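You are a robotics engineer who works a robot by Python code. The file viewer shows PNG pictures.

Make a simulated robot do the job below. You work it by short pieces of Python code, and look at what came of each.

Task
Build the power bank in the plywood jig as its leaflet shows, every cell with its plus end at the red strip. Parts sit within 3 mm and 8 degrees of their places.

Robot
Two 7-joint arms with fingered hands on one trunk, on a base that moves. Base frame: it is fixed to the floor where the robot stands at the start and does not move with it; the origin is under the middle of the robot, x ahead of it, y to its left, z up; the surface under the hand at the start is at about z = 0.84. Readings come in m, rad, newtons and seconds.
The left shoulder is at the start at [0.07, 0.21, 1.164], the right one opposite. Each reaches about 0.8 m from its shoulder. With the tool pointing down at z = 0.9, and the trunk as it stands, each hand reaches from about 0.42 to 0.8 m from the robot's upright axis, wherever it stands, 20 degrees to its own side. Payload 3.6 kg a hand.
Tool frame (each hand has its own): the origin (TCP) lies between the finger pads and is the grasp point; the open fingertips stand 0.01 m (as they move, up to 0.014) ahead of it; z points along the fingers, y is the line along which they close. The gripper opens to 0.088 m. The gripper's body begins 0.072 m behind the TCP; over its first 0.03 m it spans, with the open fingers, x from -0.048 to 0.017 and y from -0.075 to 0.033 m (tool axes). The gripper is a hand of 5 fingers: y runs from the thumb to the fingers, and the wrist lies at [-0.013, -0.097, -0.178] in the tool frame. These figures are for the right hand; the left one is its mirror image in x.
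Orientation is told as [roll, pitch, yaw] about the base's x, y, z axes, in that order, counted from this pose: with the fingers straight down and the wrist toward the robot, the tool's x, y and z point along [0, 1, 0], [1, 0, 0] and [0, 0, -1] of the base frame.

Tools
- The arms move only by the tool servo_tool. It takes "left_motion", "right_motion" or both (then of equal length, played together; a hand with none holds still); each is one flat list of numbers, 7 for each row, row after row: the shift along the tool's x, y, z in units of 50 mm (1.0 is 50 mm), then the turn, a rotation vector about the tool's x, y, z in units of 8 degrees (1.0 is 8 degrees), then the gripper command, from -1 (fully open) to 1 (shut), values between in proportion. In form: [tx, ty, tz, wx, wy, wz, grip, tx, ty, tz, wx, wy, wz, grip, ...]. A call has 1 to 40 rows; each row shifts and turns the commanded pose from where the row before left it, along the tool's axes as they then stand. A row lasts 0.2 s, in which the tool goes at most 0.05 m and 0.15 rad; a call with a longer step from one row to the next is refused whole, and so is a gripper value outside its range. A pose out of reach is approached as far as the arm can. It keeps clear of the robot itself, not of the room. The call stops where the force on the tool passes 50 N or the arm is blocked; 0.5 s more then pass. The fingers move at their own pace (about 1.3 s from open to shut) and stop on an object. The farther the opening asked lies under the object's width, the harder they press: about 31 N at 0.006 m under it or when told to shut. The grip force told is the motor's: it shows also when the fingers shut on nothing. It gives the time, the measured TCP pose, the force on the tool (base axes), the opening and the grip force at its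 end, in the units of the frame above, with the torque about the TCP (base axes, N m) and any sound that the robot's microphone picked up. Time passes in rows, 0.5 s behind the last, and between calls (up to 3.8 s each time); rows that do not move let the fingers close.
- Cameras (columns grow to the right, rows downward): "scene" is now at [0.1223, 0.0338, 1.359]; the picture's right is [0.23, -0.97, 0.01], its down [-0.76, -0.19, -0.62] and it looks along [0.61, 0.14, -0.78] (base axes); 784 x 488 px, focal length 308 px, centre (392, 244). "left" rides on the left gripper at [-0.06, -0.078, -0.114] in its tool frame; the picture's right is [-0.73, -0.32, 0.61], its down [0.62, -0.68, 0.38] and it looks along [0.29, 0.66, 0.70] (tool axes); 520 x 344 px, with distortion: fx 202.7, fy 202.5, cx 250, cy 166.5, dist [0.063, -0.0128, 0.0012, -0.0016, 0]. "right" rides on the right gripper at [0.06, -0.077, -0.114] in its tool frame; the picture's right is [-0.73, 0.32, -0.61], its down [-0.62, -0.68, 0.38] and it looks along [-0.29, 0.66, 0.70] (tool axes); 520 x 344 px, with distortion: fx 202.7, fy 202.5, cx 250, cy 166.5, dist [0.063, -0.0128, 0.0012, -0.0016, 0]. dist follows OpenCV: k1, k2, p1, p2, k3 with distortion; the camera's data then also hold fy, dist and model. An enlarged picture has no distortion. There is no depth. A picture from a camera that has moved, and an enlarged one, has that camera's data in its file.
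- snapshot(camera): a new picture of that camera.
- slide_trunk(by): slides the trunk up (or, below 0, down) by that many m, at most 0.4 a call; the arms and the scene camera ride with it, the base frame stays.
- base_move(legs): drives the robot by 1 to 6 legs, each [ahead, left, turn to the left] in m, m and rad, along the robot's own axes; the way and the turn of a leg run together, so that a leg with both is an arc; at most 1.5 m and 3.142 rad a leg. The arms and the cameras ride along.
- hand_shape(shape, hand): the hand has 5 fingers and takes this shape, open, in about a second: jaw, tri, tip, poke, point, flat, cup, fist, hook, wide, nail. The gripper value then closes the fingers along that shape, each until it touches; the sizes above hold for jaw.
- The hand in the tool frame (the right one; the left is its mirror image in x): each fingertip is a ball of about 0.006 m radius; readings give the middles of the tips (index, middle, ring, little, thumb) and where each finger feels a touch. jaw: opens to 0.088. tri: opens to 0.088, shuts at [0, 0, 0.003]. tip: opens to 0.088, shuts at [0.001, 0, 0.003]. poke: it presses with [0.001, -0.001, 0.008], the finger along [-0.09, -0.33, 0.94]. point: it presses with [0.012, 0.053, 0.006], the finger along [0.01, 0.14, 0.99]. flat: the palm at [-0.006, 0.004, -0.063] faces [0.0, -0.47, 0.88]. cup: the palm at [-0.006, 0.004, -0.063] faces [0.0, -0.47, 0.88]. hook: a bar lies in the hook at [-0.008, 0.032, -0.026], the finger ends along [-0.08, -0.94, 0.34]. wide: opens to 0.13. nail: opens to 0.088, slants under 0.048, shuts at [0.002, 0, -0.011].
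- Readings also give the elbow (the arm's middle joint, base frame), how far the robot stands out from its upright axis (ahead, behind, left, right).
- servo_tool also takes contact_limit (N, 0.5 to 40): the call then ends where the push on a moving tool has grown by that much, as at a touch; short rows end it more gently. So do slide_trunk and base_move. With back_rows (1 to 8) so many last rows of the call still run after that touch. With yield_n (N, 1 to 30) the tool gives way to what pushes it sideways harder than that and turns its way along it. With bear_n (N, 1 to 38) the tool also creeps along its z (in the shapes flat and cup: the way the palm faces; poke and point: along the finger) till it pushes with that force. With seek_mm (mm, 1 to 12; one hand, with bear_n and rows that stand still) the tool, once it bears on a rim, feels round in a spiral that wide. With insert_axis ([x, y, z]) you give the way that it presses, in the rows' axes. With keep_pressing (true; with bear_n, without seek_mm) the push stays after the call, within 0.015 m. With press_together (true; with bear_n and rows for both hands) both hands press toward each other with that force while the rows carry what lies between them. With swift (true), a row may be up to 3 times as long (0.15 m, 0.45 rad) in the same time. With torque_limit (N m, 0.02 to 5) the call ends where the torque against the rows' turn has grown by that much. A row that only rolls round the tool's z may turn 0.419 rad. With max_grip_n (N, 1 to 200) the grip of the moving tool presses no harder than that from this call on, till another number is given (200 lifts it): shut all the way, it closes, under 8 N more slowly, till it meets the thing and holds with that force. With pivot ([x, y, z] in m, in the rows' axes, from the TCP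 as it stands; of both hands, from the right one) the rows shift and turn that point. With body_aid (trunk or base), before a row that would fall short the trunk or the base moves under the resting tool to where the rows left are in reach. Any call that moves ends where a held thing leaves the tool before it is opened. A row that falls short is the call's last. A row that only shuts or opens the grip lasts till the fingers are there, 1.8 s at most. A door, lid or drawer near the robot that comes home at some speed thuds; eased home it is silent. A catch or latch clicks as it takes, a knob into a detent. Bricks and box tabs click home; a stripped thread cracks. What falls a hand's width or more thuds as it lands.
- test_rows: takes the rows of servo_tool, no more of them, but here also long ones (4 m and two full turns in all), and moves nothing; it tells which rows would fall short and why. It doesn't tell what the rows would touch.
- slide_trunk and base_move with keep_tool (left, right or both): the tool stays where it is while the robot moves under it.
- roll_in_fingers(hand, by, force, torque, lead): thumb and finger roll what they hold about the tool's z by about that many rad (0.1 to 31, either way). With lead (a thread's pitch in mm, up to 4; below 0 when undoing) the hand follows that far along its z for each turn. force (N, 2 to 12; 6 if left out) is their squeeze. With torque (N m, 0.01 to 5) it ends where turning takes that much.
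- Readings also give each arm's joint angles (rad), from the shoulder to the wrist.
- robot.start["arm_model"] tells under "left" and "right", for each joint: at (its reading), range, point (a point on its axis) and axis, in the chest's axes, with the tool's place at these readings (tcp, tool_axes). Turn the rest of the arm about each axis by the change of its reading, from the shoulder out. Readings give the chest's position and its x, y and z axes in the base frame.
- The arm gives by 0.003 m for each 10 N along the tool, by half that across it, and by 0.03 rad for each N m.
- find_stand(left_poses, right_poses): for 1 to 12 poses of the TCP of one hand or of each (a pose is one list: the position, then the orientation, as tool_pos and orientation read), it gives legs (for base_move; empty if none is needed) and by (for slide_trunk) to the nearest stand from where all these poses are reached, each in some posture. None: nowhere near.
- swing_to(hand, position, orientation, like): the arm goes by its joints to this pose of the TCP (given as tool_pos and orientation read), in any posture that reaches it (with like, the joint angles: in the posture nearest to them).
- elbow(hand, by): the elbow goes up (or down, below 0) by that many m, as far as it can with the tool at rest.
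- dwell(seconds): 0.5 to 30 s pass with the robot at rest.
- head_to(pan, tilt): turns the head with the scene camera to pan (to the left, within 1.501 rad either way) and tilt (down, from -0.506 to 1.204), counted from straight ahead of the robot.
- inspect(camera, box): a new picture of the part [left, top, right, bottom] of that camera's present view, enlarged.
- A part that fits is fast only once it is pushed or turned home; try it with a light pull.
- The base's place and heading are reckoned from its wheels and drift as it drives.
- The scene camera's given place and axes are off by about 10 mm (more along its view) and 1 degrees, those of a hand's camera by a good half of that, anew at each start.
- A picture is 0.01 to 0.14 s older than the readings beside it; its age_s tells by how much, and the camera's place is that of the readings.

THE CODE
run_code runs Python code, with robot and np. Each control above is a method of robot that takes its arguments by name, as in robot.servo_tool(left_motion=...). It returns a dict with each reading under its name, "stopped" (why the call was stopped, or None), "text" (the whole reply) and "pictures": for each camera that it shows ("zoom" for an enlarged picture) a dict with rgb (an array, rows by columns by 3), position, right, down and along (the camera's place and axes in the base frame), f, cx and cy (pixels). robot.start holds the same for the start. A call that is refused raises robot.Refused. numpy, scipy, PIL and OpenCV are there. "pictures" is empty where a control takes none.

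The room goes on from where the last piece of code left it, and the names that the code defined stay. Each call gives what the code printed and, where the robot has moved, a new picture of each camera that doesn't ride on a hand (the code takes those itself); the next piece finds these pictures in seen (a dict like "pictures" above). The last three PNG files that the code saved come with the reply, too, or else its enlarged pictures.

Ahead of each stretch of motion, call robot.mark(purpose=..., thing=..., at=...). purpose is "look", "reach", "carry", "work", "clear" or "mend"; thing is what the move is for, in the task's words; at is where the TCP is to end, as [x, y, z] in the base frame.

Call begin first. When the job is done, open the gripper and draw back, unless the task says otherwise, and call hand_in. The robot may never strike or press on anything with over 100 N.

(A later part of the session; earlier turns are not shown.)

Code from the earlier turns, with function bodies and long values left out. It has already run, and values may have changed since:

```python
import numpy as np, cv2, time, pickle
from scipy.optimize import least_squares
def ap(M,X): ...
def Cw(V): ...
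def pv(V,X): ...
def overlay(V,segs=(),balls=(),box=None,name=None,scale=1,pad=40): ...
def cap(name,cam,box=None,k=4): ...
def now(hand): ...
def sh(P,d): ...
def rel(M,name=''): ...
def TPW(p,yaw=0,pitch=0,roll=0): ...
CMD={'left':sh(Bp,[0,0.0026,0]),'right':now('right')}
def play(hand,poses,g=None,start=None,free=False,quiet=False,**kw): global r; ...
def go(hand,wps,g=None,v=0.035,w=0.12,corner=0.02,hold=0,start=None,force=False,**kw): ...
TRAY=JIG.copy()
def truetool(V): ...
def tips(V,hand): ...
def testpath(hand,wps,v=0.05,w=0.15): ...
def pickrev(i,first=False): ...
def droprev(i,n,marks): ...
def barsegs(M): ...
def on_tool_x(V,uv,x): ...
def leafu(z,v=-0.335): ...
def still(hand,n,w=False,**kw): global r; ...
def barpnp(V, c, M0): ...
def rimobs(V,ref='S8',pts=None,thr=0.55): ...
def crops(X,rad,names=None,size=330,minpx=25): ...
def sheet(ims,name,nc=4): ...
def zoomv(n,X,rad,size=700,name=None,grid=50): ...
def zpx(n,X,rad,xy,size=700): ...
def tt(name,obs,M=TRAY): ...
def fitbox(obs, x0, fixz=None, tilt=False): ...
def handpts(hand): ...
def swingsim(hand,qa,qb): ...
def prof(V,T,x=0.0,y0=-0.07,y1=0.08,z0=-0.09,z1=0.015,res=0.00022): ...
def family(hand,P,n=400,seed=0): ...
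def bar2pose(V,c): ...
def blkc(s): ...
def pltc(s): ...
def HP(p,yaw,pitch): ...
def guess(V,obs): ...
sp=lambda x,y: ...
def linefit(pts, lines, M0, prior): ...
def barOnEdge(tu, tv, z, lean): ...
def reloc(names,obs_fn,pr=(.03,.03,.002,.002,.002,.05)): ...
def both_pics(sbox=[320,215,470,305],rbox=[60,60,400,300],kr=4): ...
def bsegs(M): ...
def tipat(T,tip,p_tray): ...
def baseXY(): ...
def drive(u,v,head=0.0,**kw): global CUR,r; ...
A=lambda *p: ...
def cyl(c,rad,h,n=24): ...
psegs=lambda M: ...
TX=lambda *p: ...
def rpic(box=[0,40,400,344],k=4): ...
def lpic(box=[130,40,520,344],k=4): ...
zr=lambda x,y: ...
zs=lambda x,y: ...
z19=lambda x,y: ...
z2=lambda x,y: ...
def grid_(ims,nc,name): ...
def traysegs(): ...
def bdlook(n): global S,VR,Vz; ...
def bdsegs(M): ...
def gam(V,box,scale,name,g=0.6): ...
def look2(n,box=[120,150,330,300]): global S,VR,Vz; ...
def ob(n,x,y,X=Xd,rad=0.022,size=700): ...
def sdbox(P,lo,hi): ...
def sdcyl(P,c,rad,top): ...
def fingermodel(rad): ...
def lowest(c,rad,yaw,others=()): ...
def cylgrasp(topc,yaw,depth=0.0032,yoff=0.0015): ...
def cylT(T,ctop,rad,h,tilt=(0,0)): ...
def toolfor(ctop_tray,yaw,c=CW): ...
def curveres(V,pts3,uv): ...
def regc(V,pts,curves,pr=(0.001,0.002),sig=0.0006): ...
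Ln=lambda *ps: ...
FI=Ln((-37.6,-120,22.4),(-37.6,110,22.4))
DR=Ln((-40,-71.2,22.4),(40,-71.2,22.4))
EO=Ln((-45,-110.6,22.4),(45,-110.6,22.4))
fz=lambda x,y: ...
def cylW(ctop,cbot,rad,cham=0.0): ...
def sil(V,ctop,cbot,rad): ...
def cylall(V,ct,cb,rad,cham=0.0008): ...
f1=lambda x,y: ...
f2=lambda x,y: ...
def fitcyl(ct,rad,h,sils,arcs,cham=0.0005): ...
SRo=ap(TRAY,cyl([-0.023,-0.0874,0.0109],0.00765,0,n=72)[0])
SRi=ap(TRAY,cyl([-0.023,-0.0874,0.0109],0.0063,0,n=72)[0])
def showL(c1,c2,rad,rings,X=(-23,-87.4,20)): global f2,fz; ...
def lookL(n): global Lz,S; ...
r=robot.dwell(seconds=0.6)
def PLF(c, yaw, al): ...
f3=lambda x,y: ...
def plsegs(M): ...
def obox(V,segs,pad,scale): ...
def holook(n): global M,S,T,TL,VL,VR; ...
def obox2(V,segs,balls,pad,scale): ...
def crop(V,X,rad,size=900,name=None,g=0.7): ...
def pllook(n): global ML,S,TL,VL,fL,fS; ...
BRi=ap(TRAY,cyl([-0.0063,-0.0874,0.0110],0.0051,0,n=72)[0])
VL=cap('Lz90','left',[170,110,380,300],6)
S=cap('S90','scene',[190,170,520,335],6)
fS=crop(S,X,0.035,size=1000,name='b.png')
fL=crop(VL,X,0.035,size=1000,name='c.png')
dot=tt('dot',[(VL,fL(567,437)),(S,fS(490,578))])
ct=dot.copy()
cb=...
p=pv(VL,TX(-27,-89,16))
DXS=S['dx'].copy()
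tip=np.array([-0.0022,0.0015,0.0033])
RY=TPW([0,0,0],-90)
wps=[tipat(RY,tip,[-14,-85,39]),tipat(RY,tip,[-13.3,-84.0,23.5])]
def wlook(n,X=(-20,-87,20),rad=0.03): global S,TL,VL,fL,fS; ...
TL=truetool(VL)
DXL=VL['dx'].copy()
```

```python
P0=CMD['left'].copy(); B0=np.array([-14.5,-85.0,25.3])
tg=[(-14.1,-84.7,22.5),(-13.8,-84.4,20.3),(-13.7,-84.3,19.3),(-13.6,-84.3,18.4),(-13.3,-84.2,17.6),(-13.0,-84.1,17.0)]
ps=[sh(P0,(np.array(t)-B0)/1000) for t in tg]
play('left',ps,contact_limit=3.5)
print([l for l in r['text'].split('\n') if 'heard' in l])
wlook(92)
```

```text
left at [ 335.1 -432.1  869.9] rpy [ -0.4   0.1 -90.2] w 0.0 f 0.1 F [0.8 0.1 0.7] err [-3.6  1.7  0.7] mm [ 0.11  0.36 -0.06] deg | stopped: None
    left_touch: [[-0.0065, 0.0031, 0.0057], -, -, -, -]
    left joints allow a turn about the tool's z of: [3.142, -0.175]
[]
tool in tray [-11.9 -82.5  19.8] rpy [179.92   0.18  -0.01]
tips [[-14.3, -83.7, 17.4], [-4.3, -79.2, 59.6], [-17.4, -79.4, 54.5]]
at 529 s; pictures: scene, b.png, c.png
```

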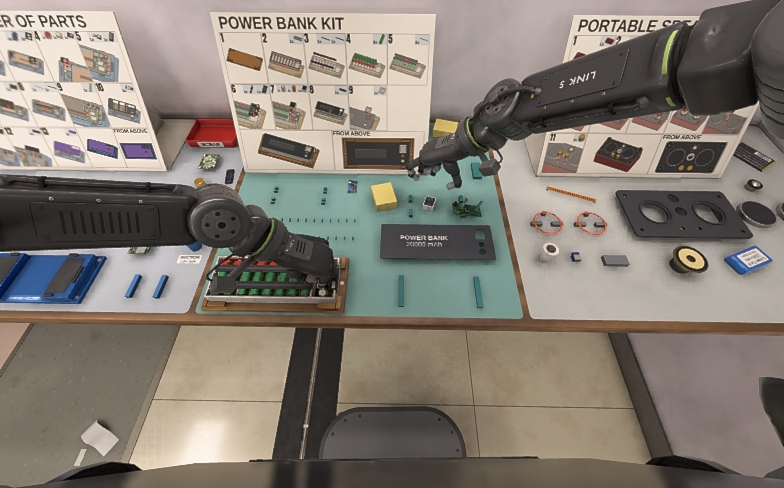

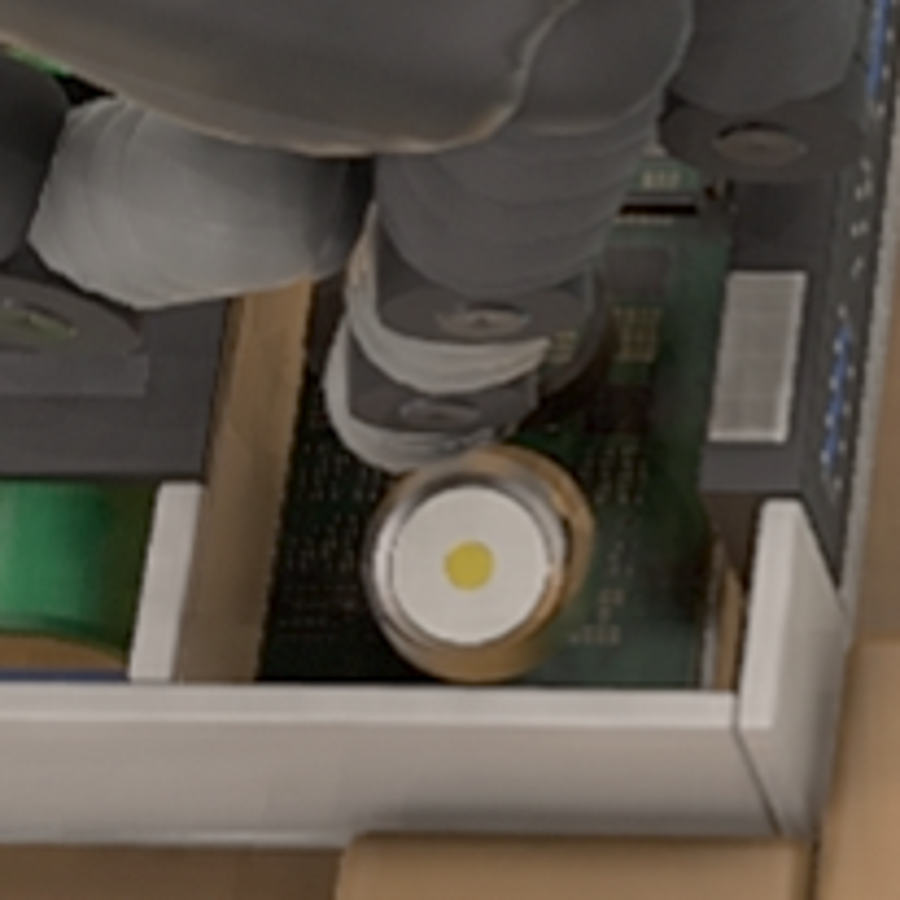

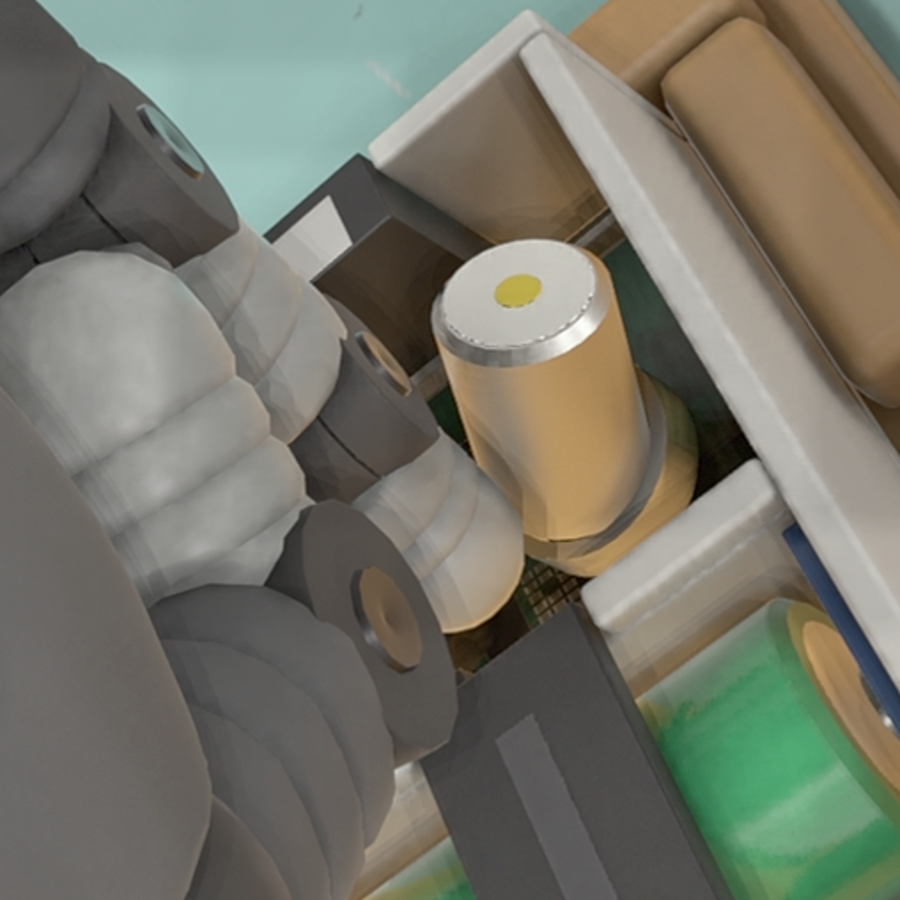

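```python
tt('dot',[(VL,fL(518,290)),(S,fS(469,566))])
P0=CMD['left'].copy()
tg=[(0.3,0,-0.6),(0.8,0,-1.1),(1.6,0,-1.3),(2.6,0,-1.3),(3.8,0,-1.0),(5.0,0,0)]
ps=[sh(P0,np.array(t)/1000) for t in tg]
play('left',ps,contact_limit=4)
print([l for l in r['text'].split('\n') if 'heard' in l])
wlook(93)
```

```text
dot [-30.5 -90.3  24.9] res [5.4 2.2]
left at [ 337.4 -433.9  869.7] rpy [ -0.4   0.1 -90.2] w 0.0 f 0.1 F [-0.4 -1.   2.2] err [-6.3 -0.1  0.5] mm [ 0.11  0.36 -0.06] deg | stopped: stopped in row 5 (left hand): the force on the tool changed by as much as was asked; the commanded pose now lies on the row's line, as far along as the tool got
    left_touch: [[-0.0011, 0.0025, 0.0091], -, -, -, -]
    left joints allow a turn about the tool's z of: [3.142, -0.175]
    stopped in row 5 (left hand): the force on the tool changed by as much as was asked; the commanded pose now lies on the row's line, as far along as the tool got
[]
tool in tray [ -8.3 -81.3  18.8] rpy [179.89   0.11   0.08]
tips [[-10.5, -81.8, 17.0], [-0.8, -78.1, 58.7], [-13.9, -78.3, 53.5]]
at 530 s; pictures: scene, b.png, c.png
```

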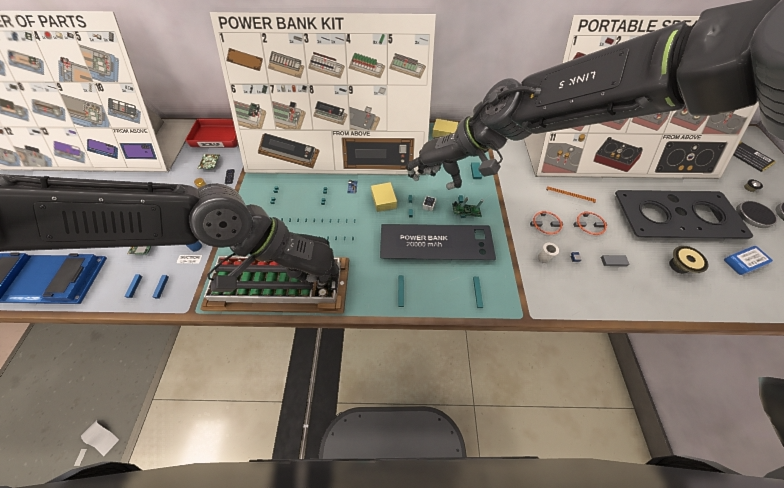

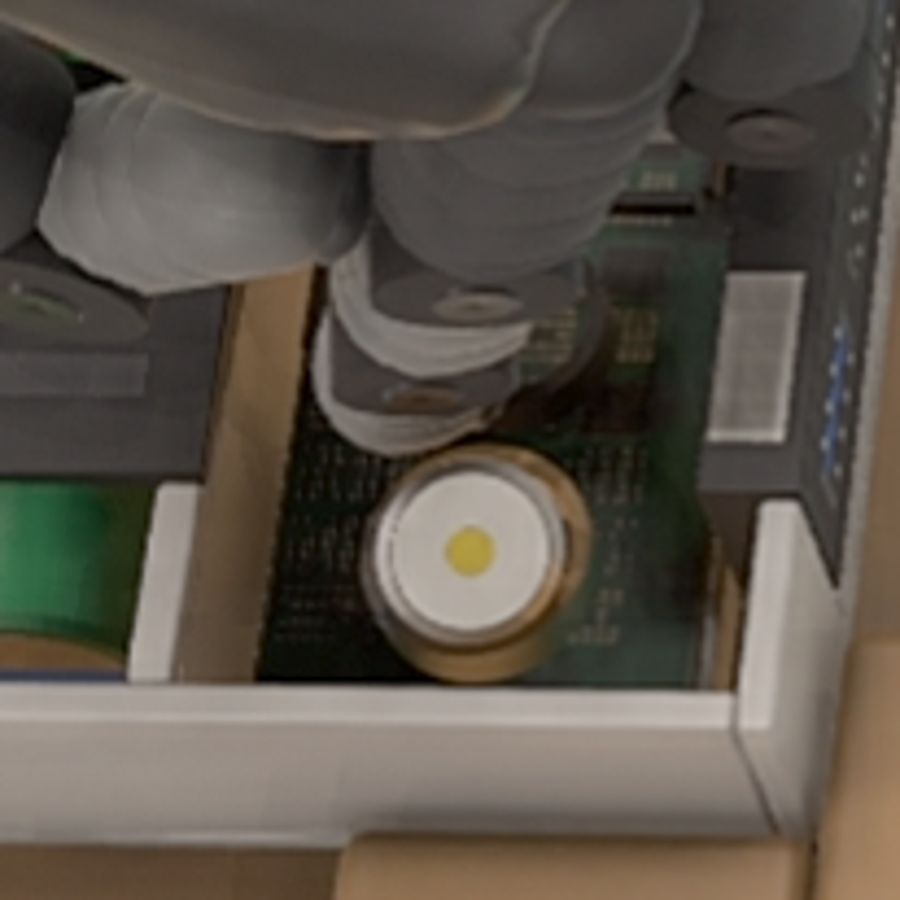

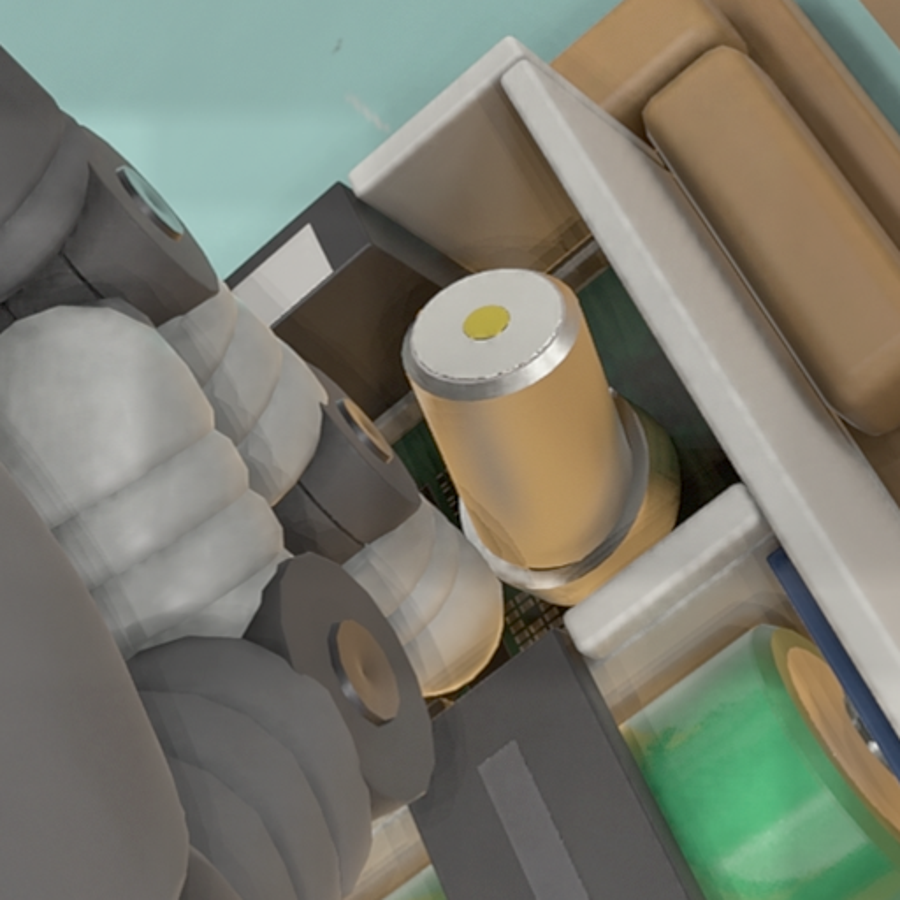

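```python
regc(VL,[(TX(-39.7,-110.6,22.4),fL(511,35)),(TX(-37.6,-108.5,22.4),fL(502,77))],[(EO,fL(353,173)),(FI,fL(593,240)),(FI,fL(746,485)),(DR,fL(568,613)),(DR,fL(738,484)),(DR,fL(372,822))])
TL=truetool(VL); rel(TL,'tool'); print(np.round(ap(np.linalg.inv(TRAY),tips(VL,'left'))*1000,1)[0])
B=tt('ball',[(VL,fL(417,610)),(S,fS(400,370))]); ct=tt('dot',[(VL,fL(486,322)),(S,fS(470,551))])
cb=fitcyl(ct,0.006,0.0182,[(VL,fL(408,375)),(VL,fL(458,492)),(VL,fL(580,305)),(VL,fL(612,398))],[(VL,fL(490,549)),(VL,fL(535,569))],cham=0.0005)
print(ap(np.linalg.inv(TRAY),np.array([ct,cb]))*1000)
p=pv(VL,TX(-25,-89,16)); overlay(VL,segs=cylall(VL,ct,cb,0.006,0.0005)+[SRo,SRi],box=[int(p[0]-150),int(p[1]-170),int(p[0]+150),int(p[1]+130)],scale=3.5,name='a.png')
crop(VL,TX(-21,-86,12),0.012,size=900,name='b.png')
DXL=VL['dx'].copy()
```

```text
regc [-0.3 -0.9  1.   0.1 -0.6  0.1] res [ -0.5   2.   -2.   -0.9   0.9   3.6   0.1   0.4   0.4 -37.1]
tool in tray [ -9.3 -82.   18.9] rpy [180.     0.27  -0.03]
[-11.6 -82.5  17.1]
ball [-12.4 -81.7  16.7] res [1.  0.4]
dot [-29.1 -90.3  25.1] res [0.2 0.1]
foot offset [7.16 3.76] res mm [-0.03  0.08 -0.08  0.02 -0.09  0.05]
[[-29.0688 -90.2944  25.098 ]
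 [-21.9234 -86.5148   8.7916]]
at 530 s; pictures: a.png, b.png
```

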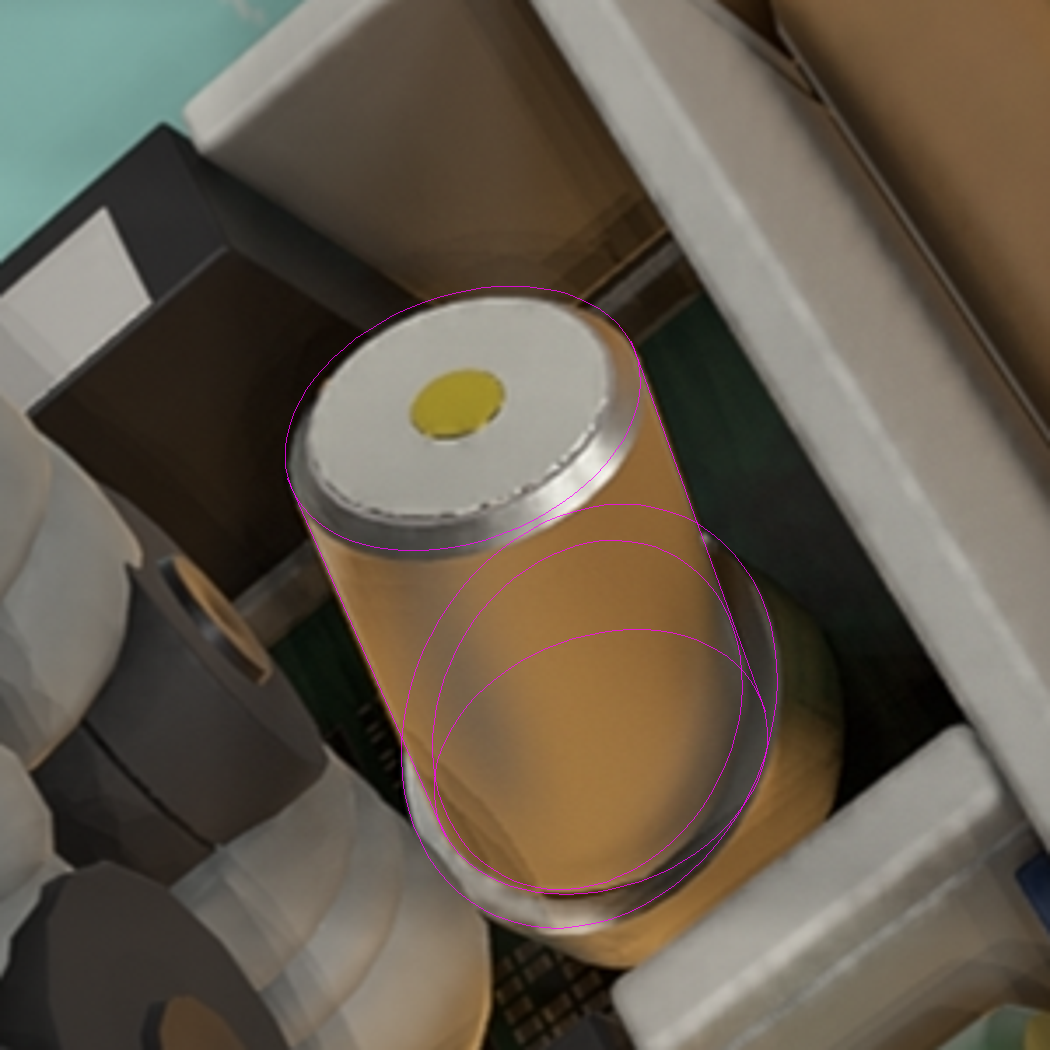

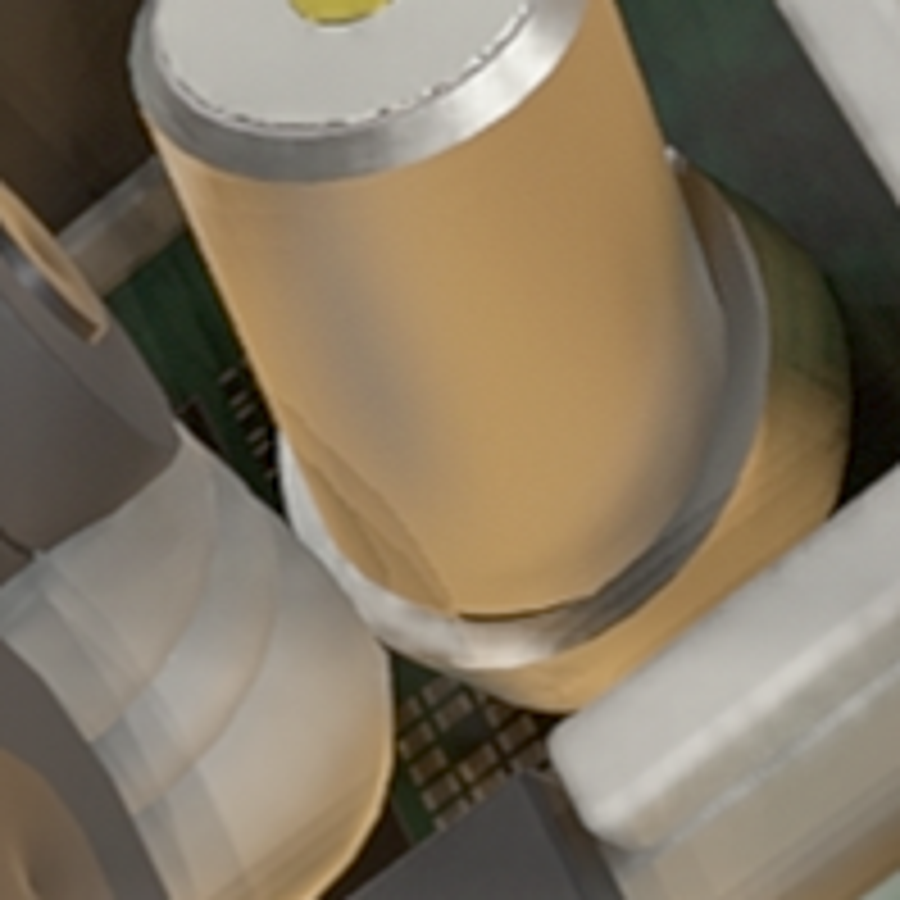

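```python
B0=np.array([-12.0,-82.1,16.4]); P0=CMD['left'].copy()
N=now('left'); rel(P0,'cmd'); rel(N,'now')
CMD['left']=TL.copy(); tip=np.array([-0.0026,0.0010,0.0028])
wps=[tipat(RY,tip,[-12,-83,36]),tipat(RY,tip,[-29.5,-90.6,39]),tipat(RY,tip,[-29.8,-90.7,33.5])]
go('left',wps,v=0.008,w=0.05,corner=0.005)
print(np.round(np.array(r['left_fingertips'])*1000,1)[0])
wlook(94,X=(-26,-88,24))
```

```text
cmd in tray [ -9.6 -81.6  18.5] rpy [180.   0.   0.]
now in tray [-10.9 -81.7  19. ] rpy [-179.89    0.36   -0.06]
left at [ 319.4 -441.9  886.8] rpy [  0.2   0.5 -90.3] w 0.0 f 0.0 F [ 0.1 -0.3  0. ] err [-1.7  0.  -0.2] mm [ 0.46 -0.21 -0.12] deg | stopped: None
    left joints allow a turn about the tool's z of: [3.316, -0.175]
[-2.2  0.5  1.8]
tool in tray [-28.1 -90.6  35.3] rpy [-179.44   -0.18   -0.12]
tips [[-30.3, -91.1, 33.4], [-20.8, -87.9, 75.2], [-33.8, -88.0, 70.0]]
at 533 s; pictures: scene, b.png, c.png
```

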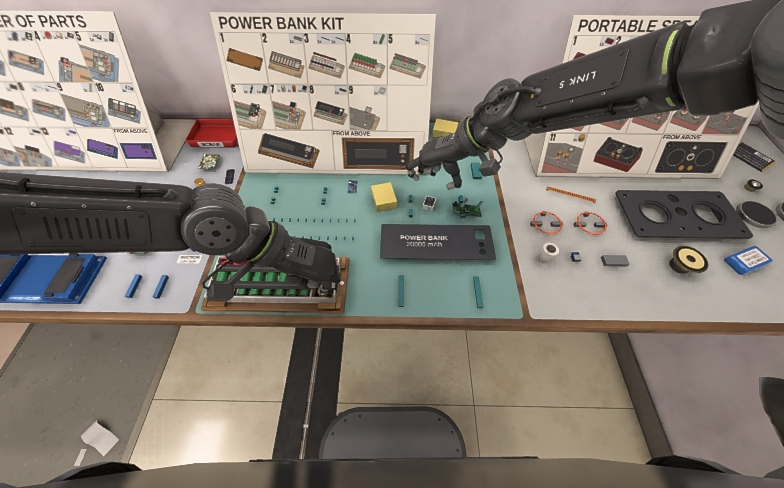

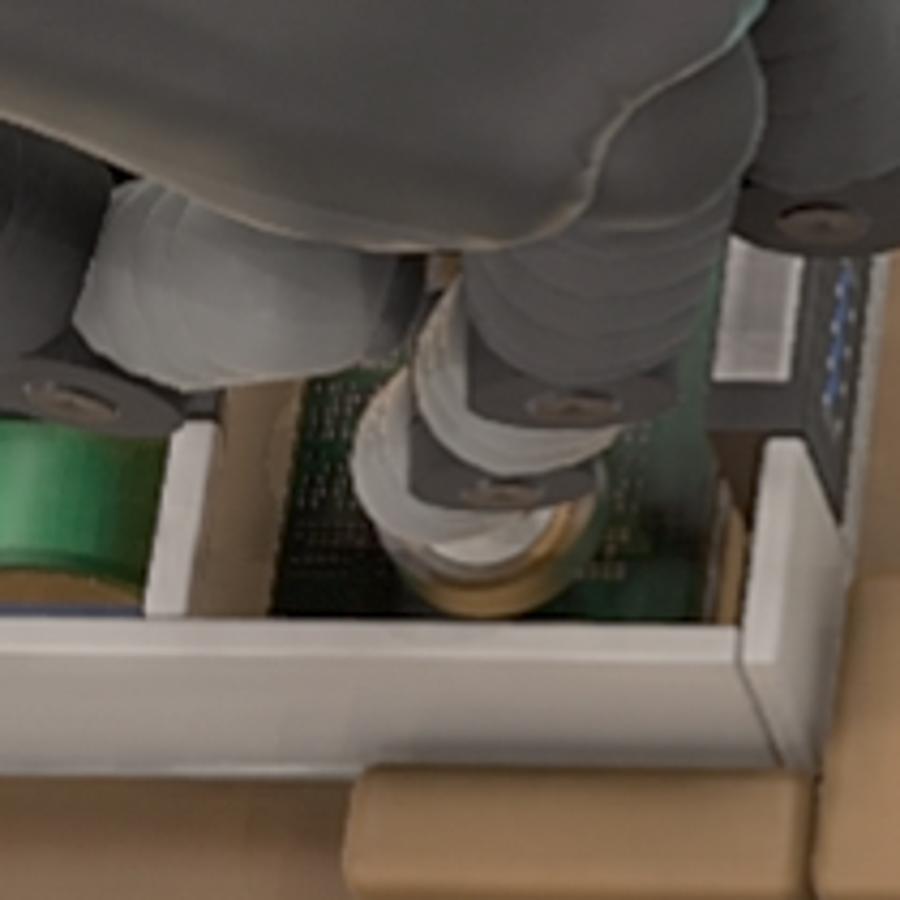

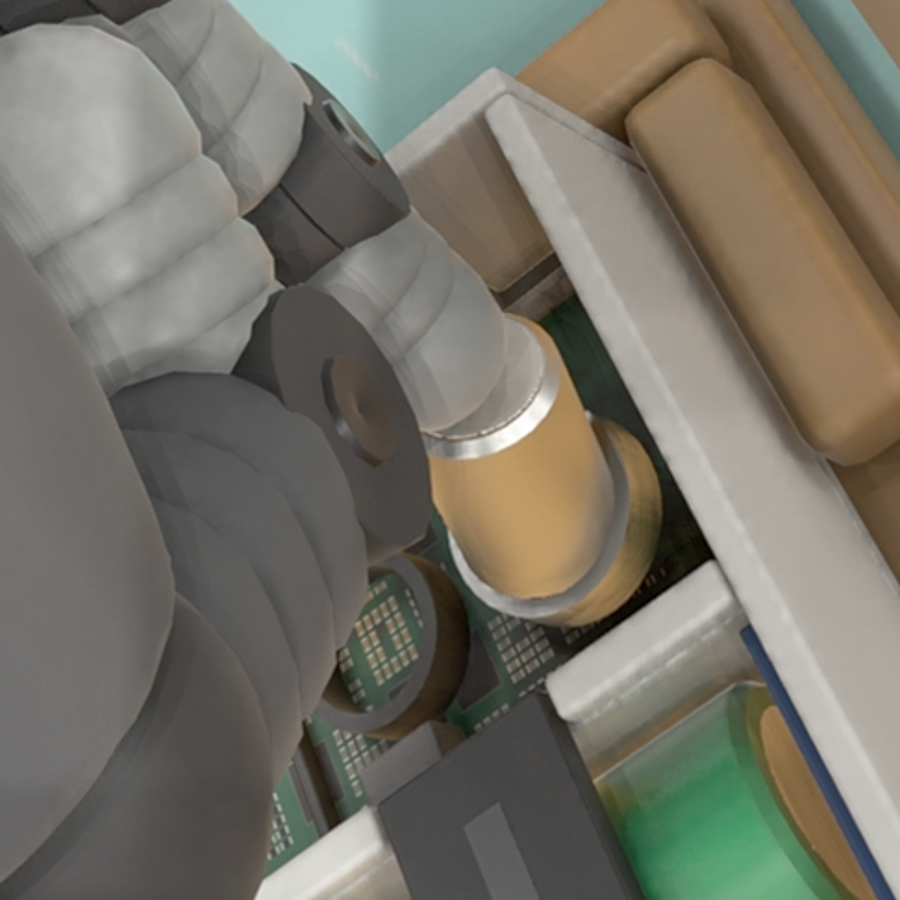

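```python
P0=CMD['left'].copy(); B0=np.array([-30.3,-91.1,33.4])
tg=[(-30.1,-91.0,32.0),(-29.8,-90.8,30.9),(-29.4,-90.6,30.2),(-28.6,-90.2,30.0),(-27.7,-89.7,30.0),(-26.8,-89.3,30.0),(-25.9,-88.8,30.0)]
ps=[sh(P0,(np.array(t)-B0)/1000) for t in tg]
play('left',ps,contact_limit=6)
print([l for l in r['text'].split('\n') if 'heard' in l]); print(np.round(np.array(r['left_fingertips'])*1000,1)[0])
wlook(95,X=(-26,-88,24))
```

```text
left at [ 323.6 -440.9  883.6] rpy [  0.2   0.3 -90.3] w 0.0 f 0.1 F [-1.5 -4.1  3.5] err [-1.9 -1.3  0. ] mm [ 0.34 -0.15 -0.12] deg | stopped: None
    left_touch: [[-0.0005, 0.0037, 0.0091], -, -, -, -]
    left joints allow a turn about the tool's z of: [3.142, -0.175]
[]
[-2.   2.1  3.4]
tool in tray [-25.1 -89.9  32.8] rpy [-179.61   -0.12   -0.08]
tips [[-27.1, -92.0, 29.4], [-17.7, -87.0, 72.8], [-30.8, -87.1, 67.5]]
at 535 s; pictures: scene, b.png, c.png
```

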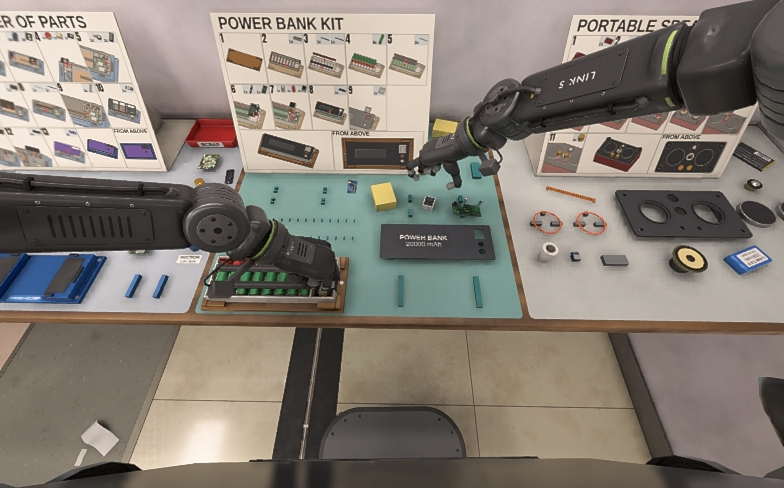

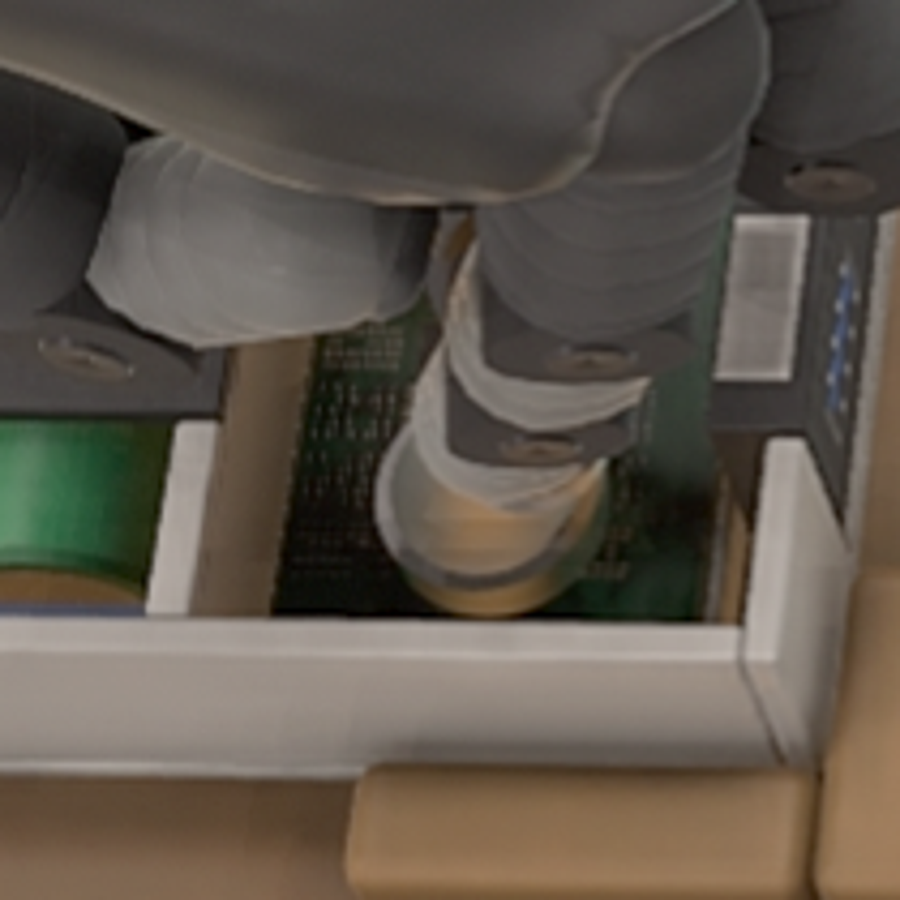

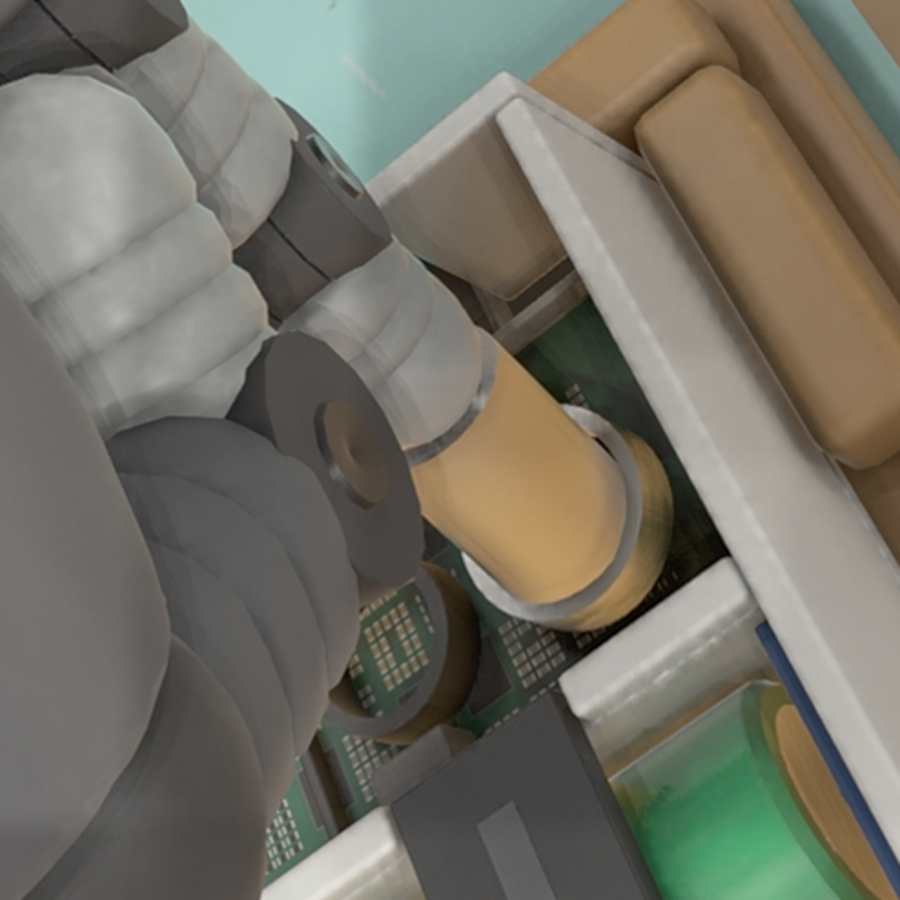

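```python
regc(VL,[(TX(-39.7,-110.6,22.4),fL(505,71)),(TX(-37.6,-108.5,22.4),fL(497,112))],[(EO,fL(370,180)),(FI,fL(588,292)),(FI,fL(731,556)),(FI,fL(897,862)),(DR,fL(562,675)),(DR,fL(722,556)),(SRo,fL(642,500)),(SRo,fL(545,624)),(SRo,fL(570,405))])
def fitcyl2(c0,b0,rad,h,sils,arcb,arct,chb=0.0,cht=0.0008):
    def mk(x):
        cb=b0+x[:3]; d=np.array([x[3],x[4],0])+(c0-b0); d*=h/np.linalg.norm(d); return cb+d,cb
    def f(x):
        ct,cb=mk(x); e=[]; k=lambda V:np.linalg.norm(Cw(V)[:3,3]-ct)*1000/V['K'][0,0]
        for V,uv in sils: e.append(min([curveres(V,c,uv) for c in sil(V,ct,cb,rad)],key=abs)*k(V))
        for V,uv in arcb: e.append(curveres(V,cylW(ct,cb,rad,chb)[1],uv)*k(V))
        for V,uv in arct: e.append(curveres(V,cylW(ct,cb,rad,cht)[0],uv)*k(V))
        return np.r_[e,x*20]
    s=least_squares(f,np.zeros(5),x_scale=1e-3); ct,cb=mk(s.x); print('res',np.round(s.fun[:-5],2)); print(np.round(ap(np.linalg.inv(TRAY),np.array([ct,cb]))*1000,1)); return ct,cb
ct,cb=fitcyl2(TX(-24,-92,25.5),TX(-23,-87,8),0.006,0.0182,[(VL,fL(500,346)),(VL,fL(563,408)),(VL,fL(424,518)),(VL,fL(463,552)),(S,fS(393,470))],[],[(VL,fL(497,365)),(VL,fL(470,425)),(VL,fL(412,470)),(S,fS(505,513))])
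p=pv(VL,TX(-24,-89,16)); overlay(VL,segs=cylall(VL,ct,cb,0.006,0.0005)+[SRo,SRi],box=[int(p[0]-170),int(p[1]-170),int(p[0]+130),int(p[1]+130)],scale=3.5,name='a.png')
crop(VL,TX(-23,-86,12),0.012,size=900,name='b.png'); crop(S,TX(-23,-88,14),0.014,size=900,name='c.png')
DXL=VL['dx'].copy()
```

```text
regc [-1.3  0.6  1.3  0.6 -1.9 -0.8] res [-1.1  1.2 -2.9 -0.3  2.   1.4  0.6 -0.4  0.5  3.3  2.3  5.4 -3. ]
res [-0.08 -0.05  0.08  0.02 -0.    0.02 -0.03  0.03 -0.03]
[[-23.9 -92.8  24.1]
 [-22.6 -85.6   7.4]]
at 535 s; pictures: a.png, b.png, c.png
```

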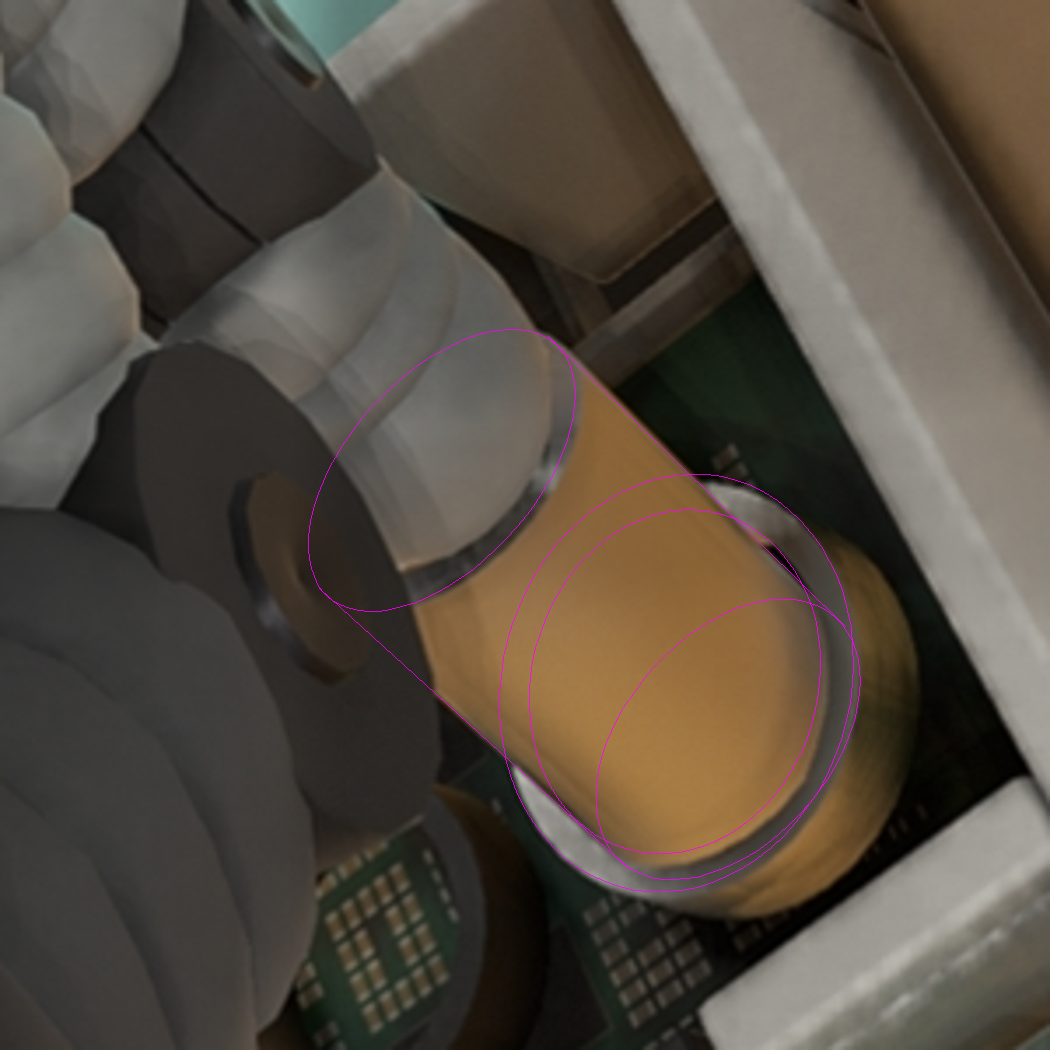

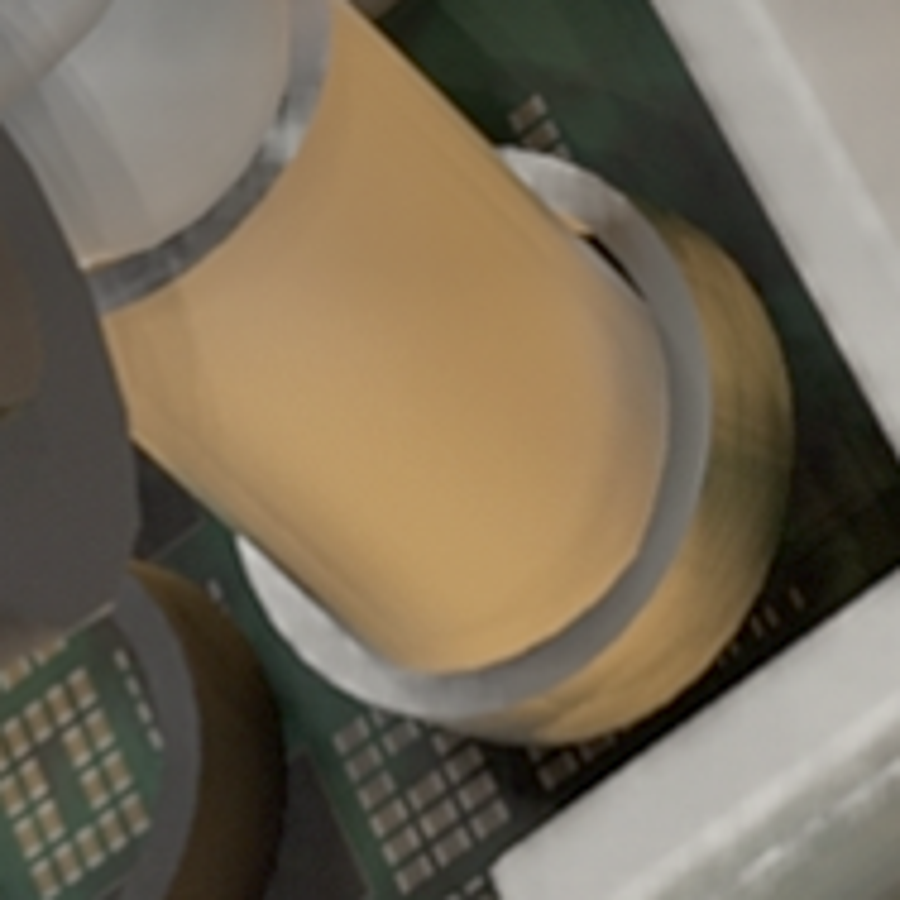

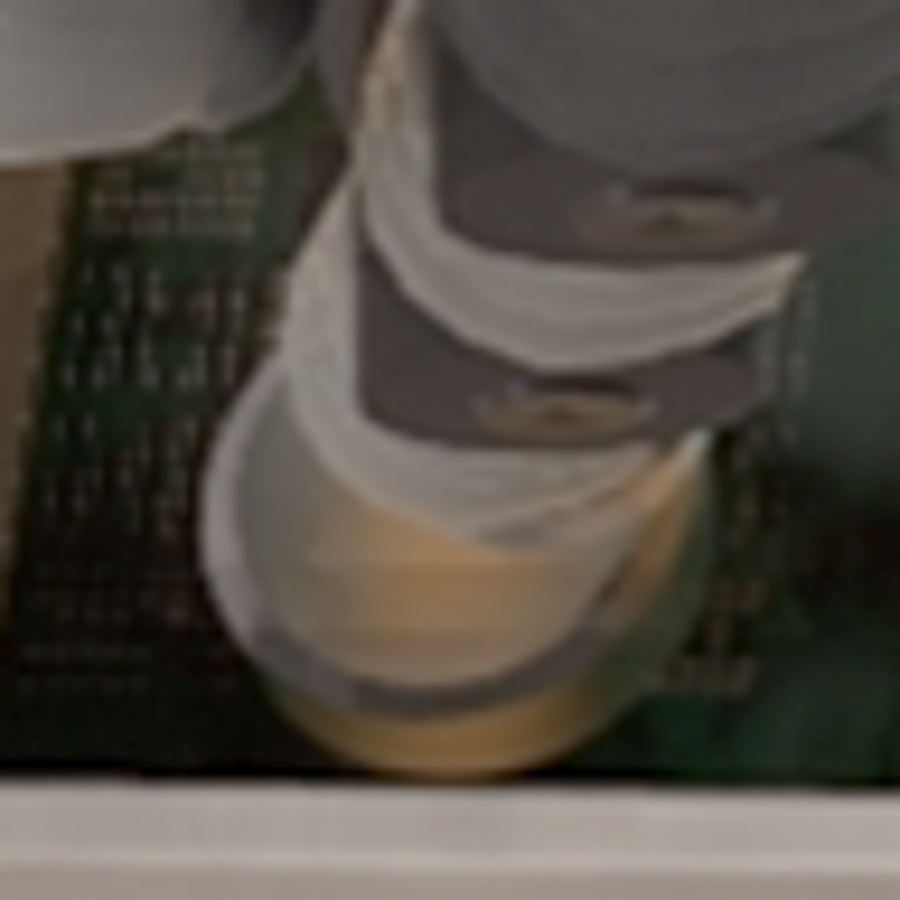

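```python
P0=CMD['left'].copy()
tg=[(0.1,0.7,0.0),(0.2,1.4,0.0),(0.3,2.1,0.0),(0.4,2.8,0.0),(0.5,3.5,0)]
ps=[sh(P0,np.array(t)/1000) for t in tg]
play('left',ps+[ps[-1]],contact_limit=4)
print([l for l in r['text'].split('\n') if 'heard' in l]); print(np.round(np.array(r['left_fingertips'])*1000,1)[0])
wlook(96,X=(-24,-88,20),rad=0.022)
```

```text
left at [ 325.5 -435.8  883.9] rpy [  0.2   0.5 -90.3] w 0.0 f 0.0 F [-0.7  0.2  3. ] err [-0.4  0.2  0.3] mm [ 0.46 -0.15 -0.12] deg | stopped: None
    left_touch: [[-0.004, 0.0035, 0.0089], -, -, -, -]
    left joints allow a turn about the tool's z of: [3.142, -0.175]
    heard: snap
['heard: snap']
[-2.5 -0.4  2.3]
tool in tray [-23.1 -83.8  33.2] rpy [-179.59   -0.04   -0.04]
tips [[-25.6, -83.4, 30.9], [-15.6, -80.9, 73.1], [-28.7, -81.0, 67.9]]
at 536 s; pictures: scene, b.png, c.png
```

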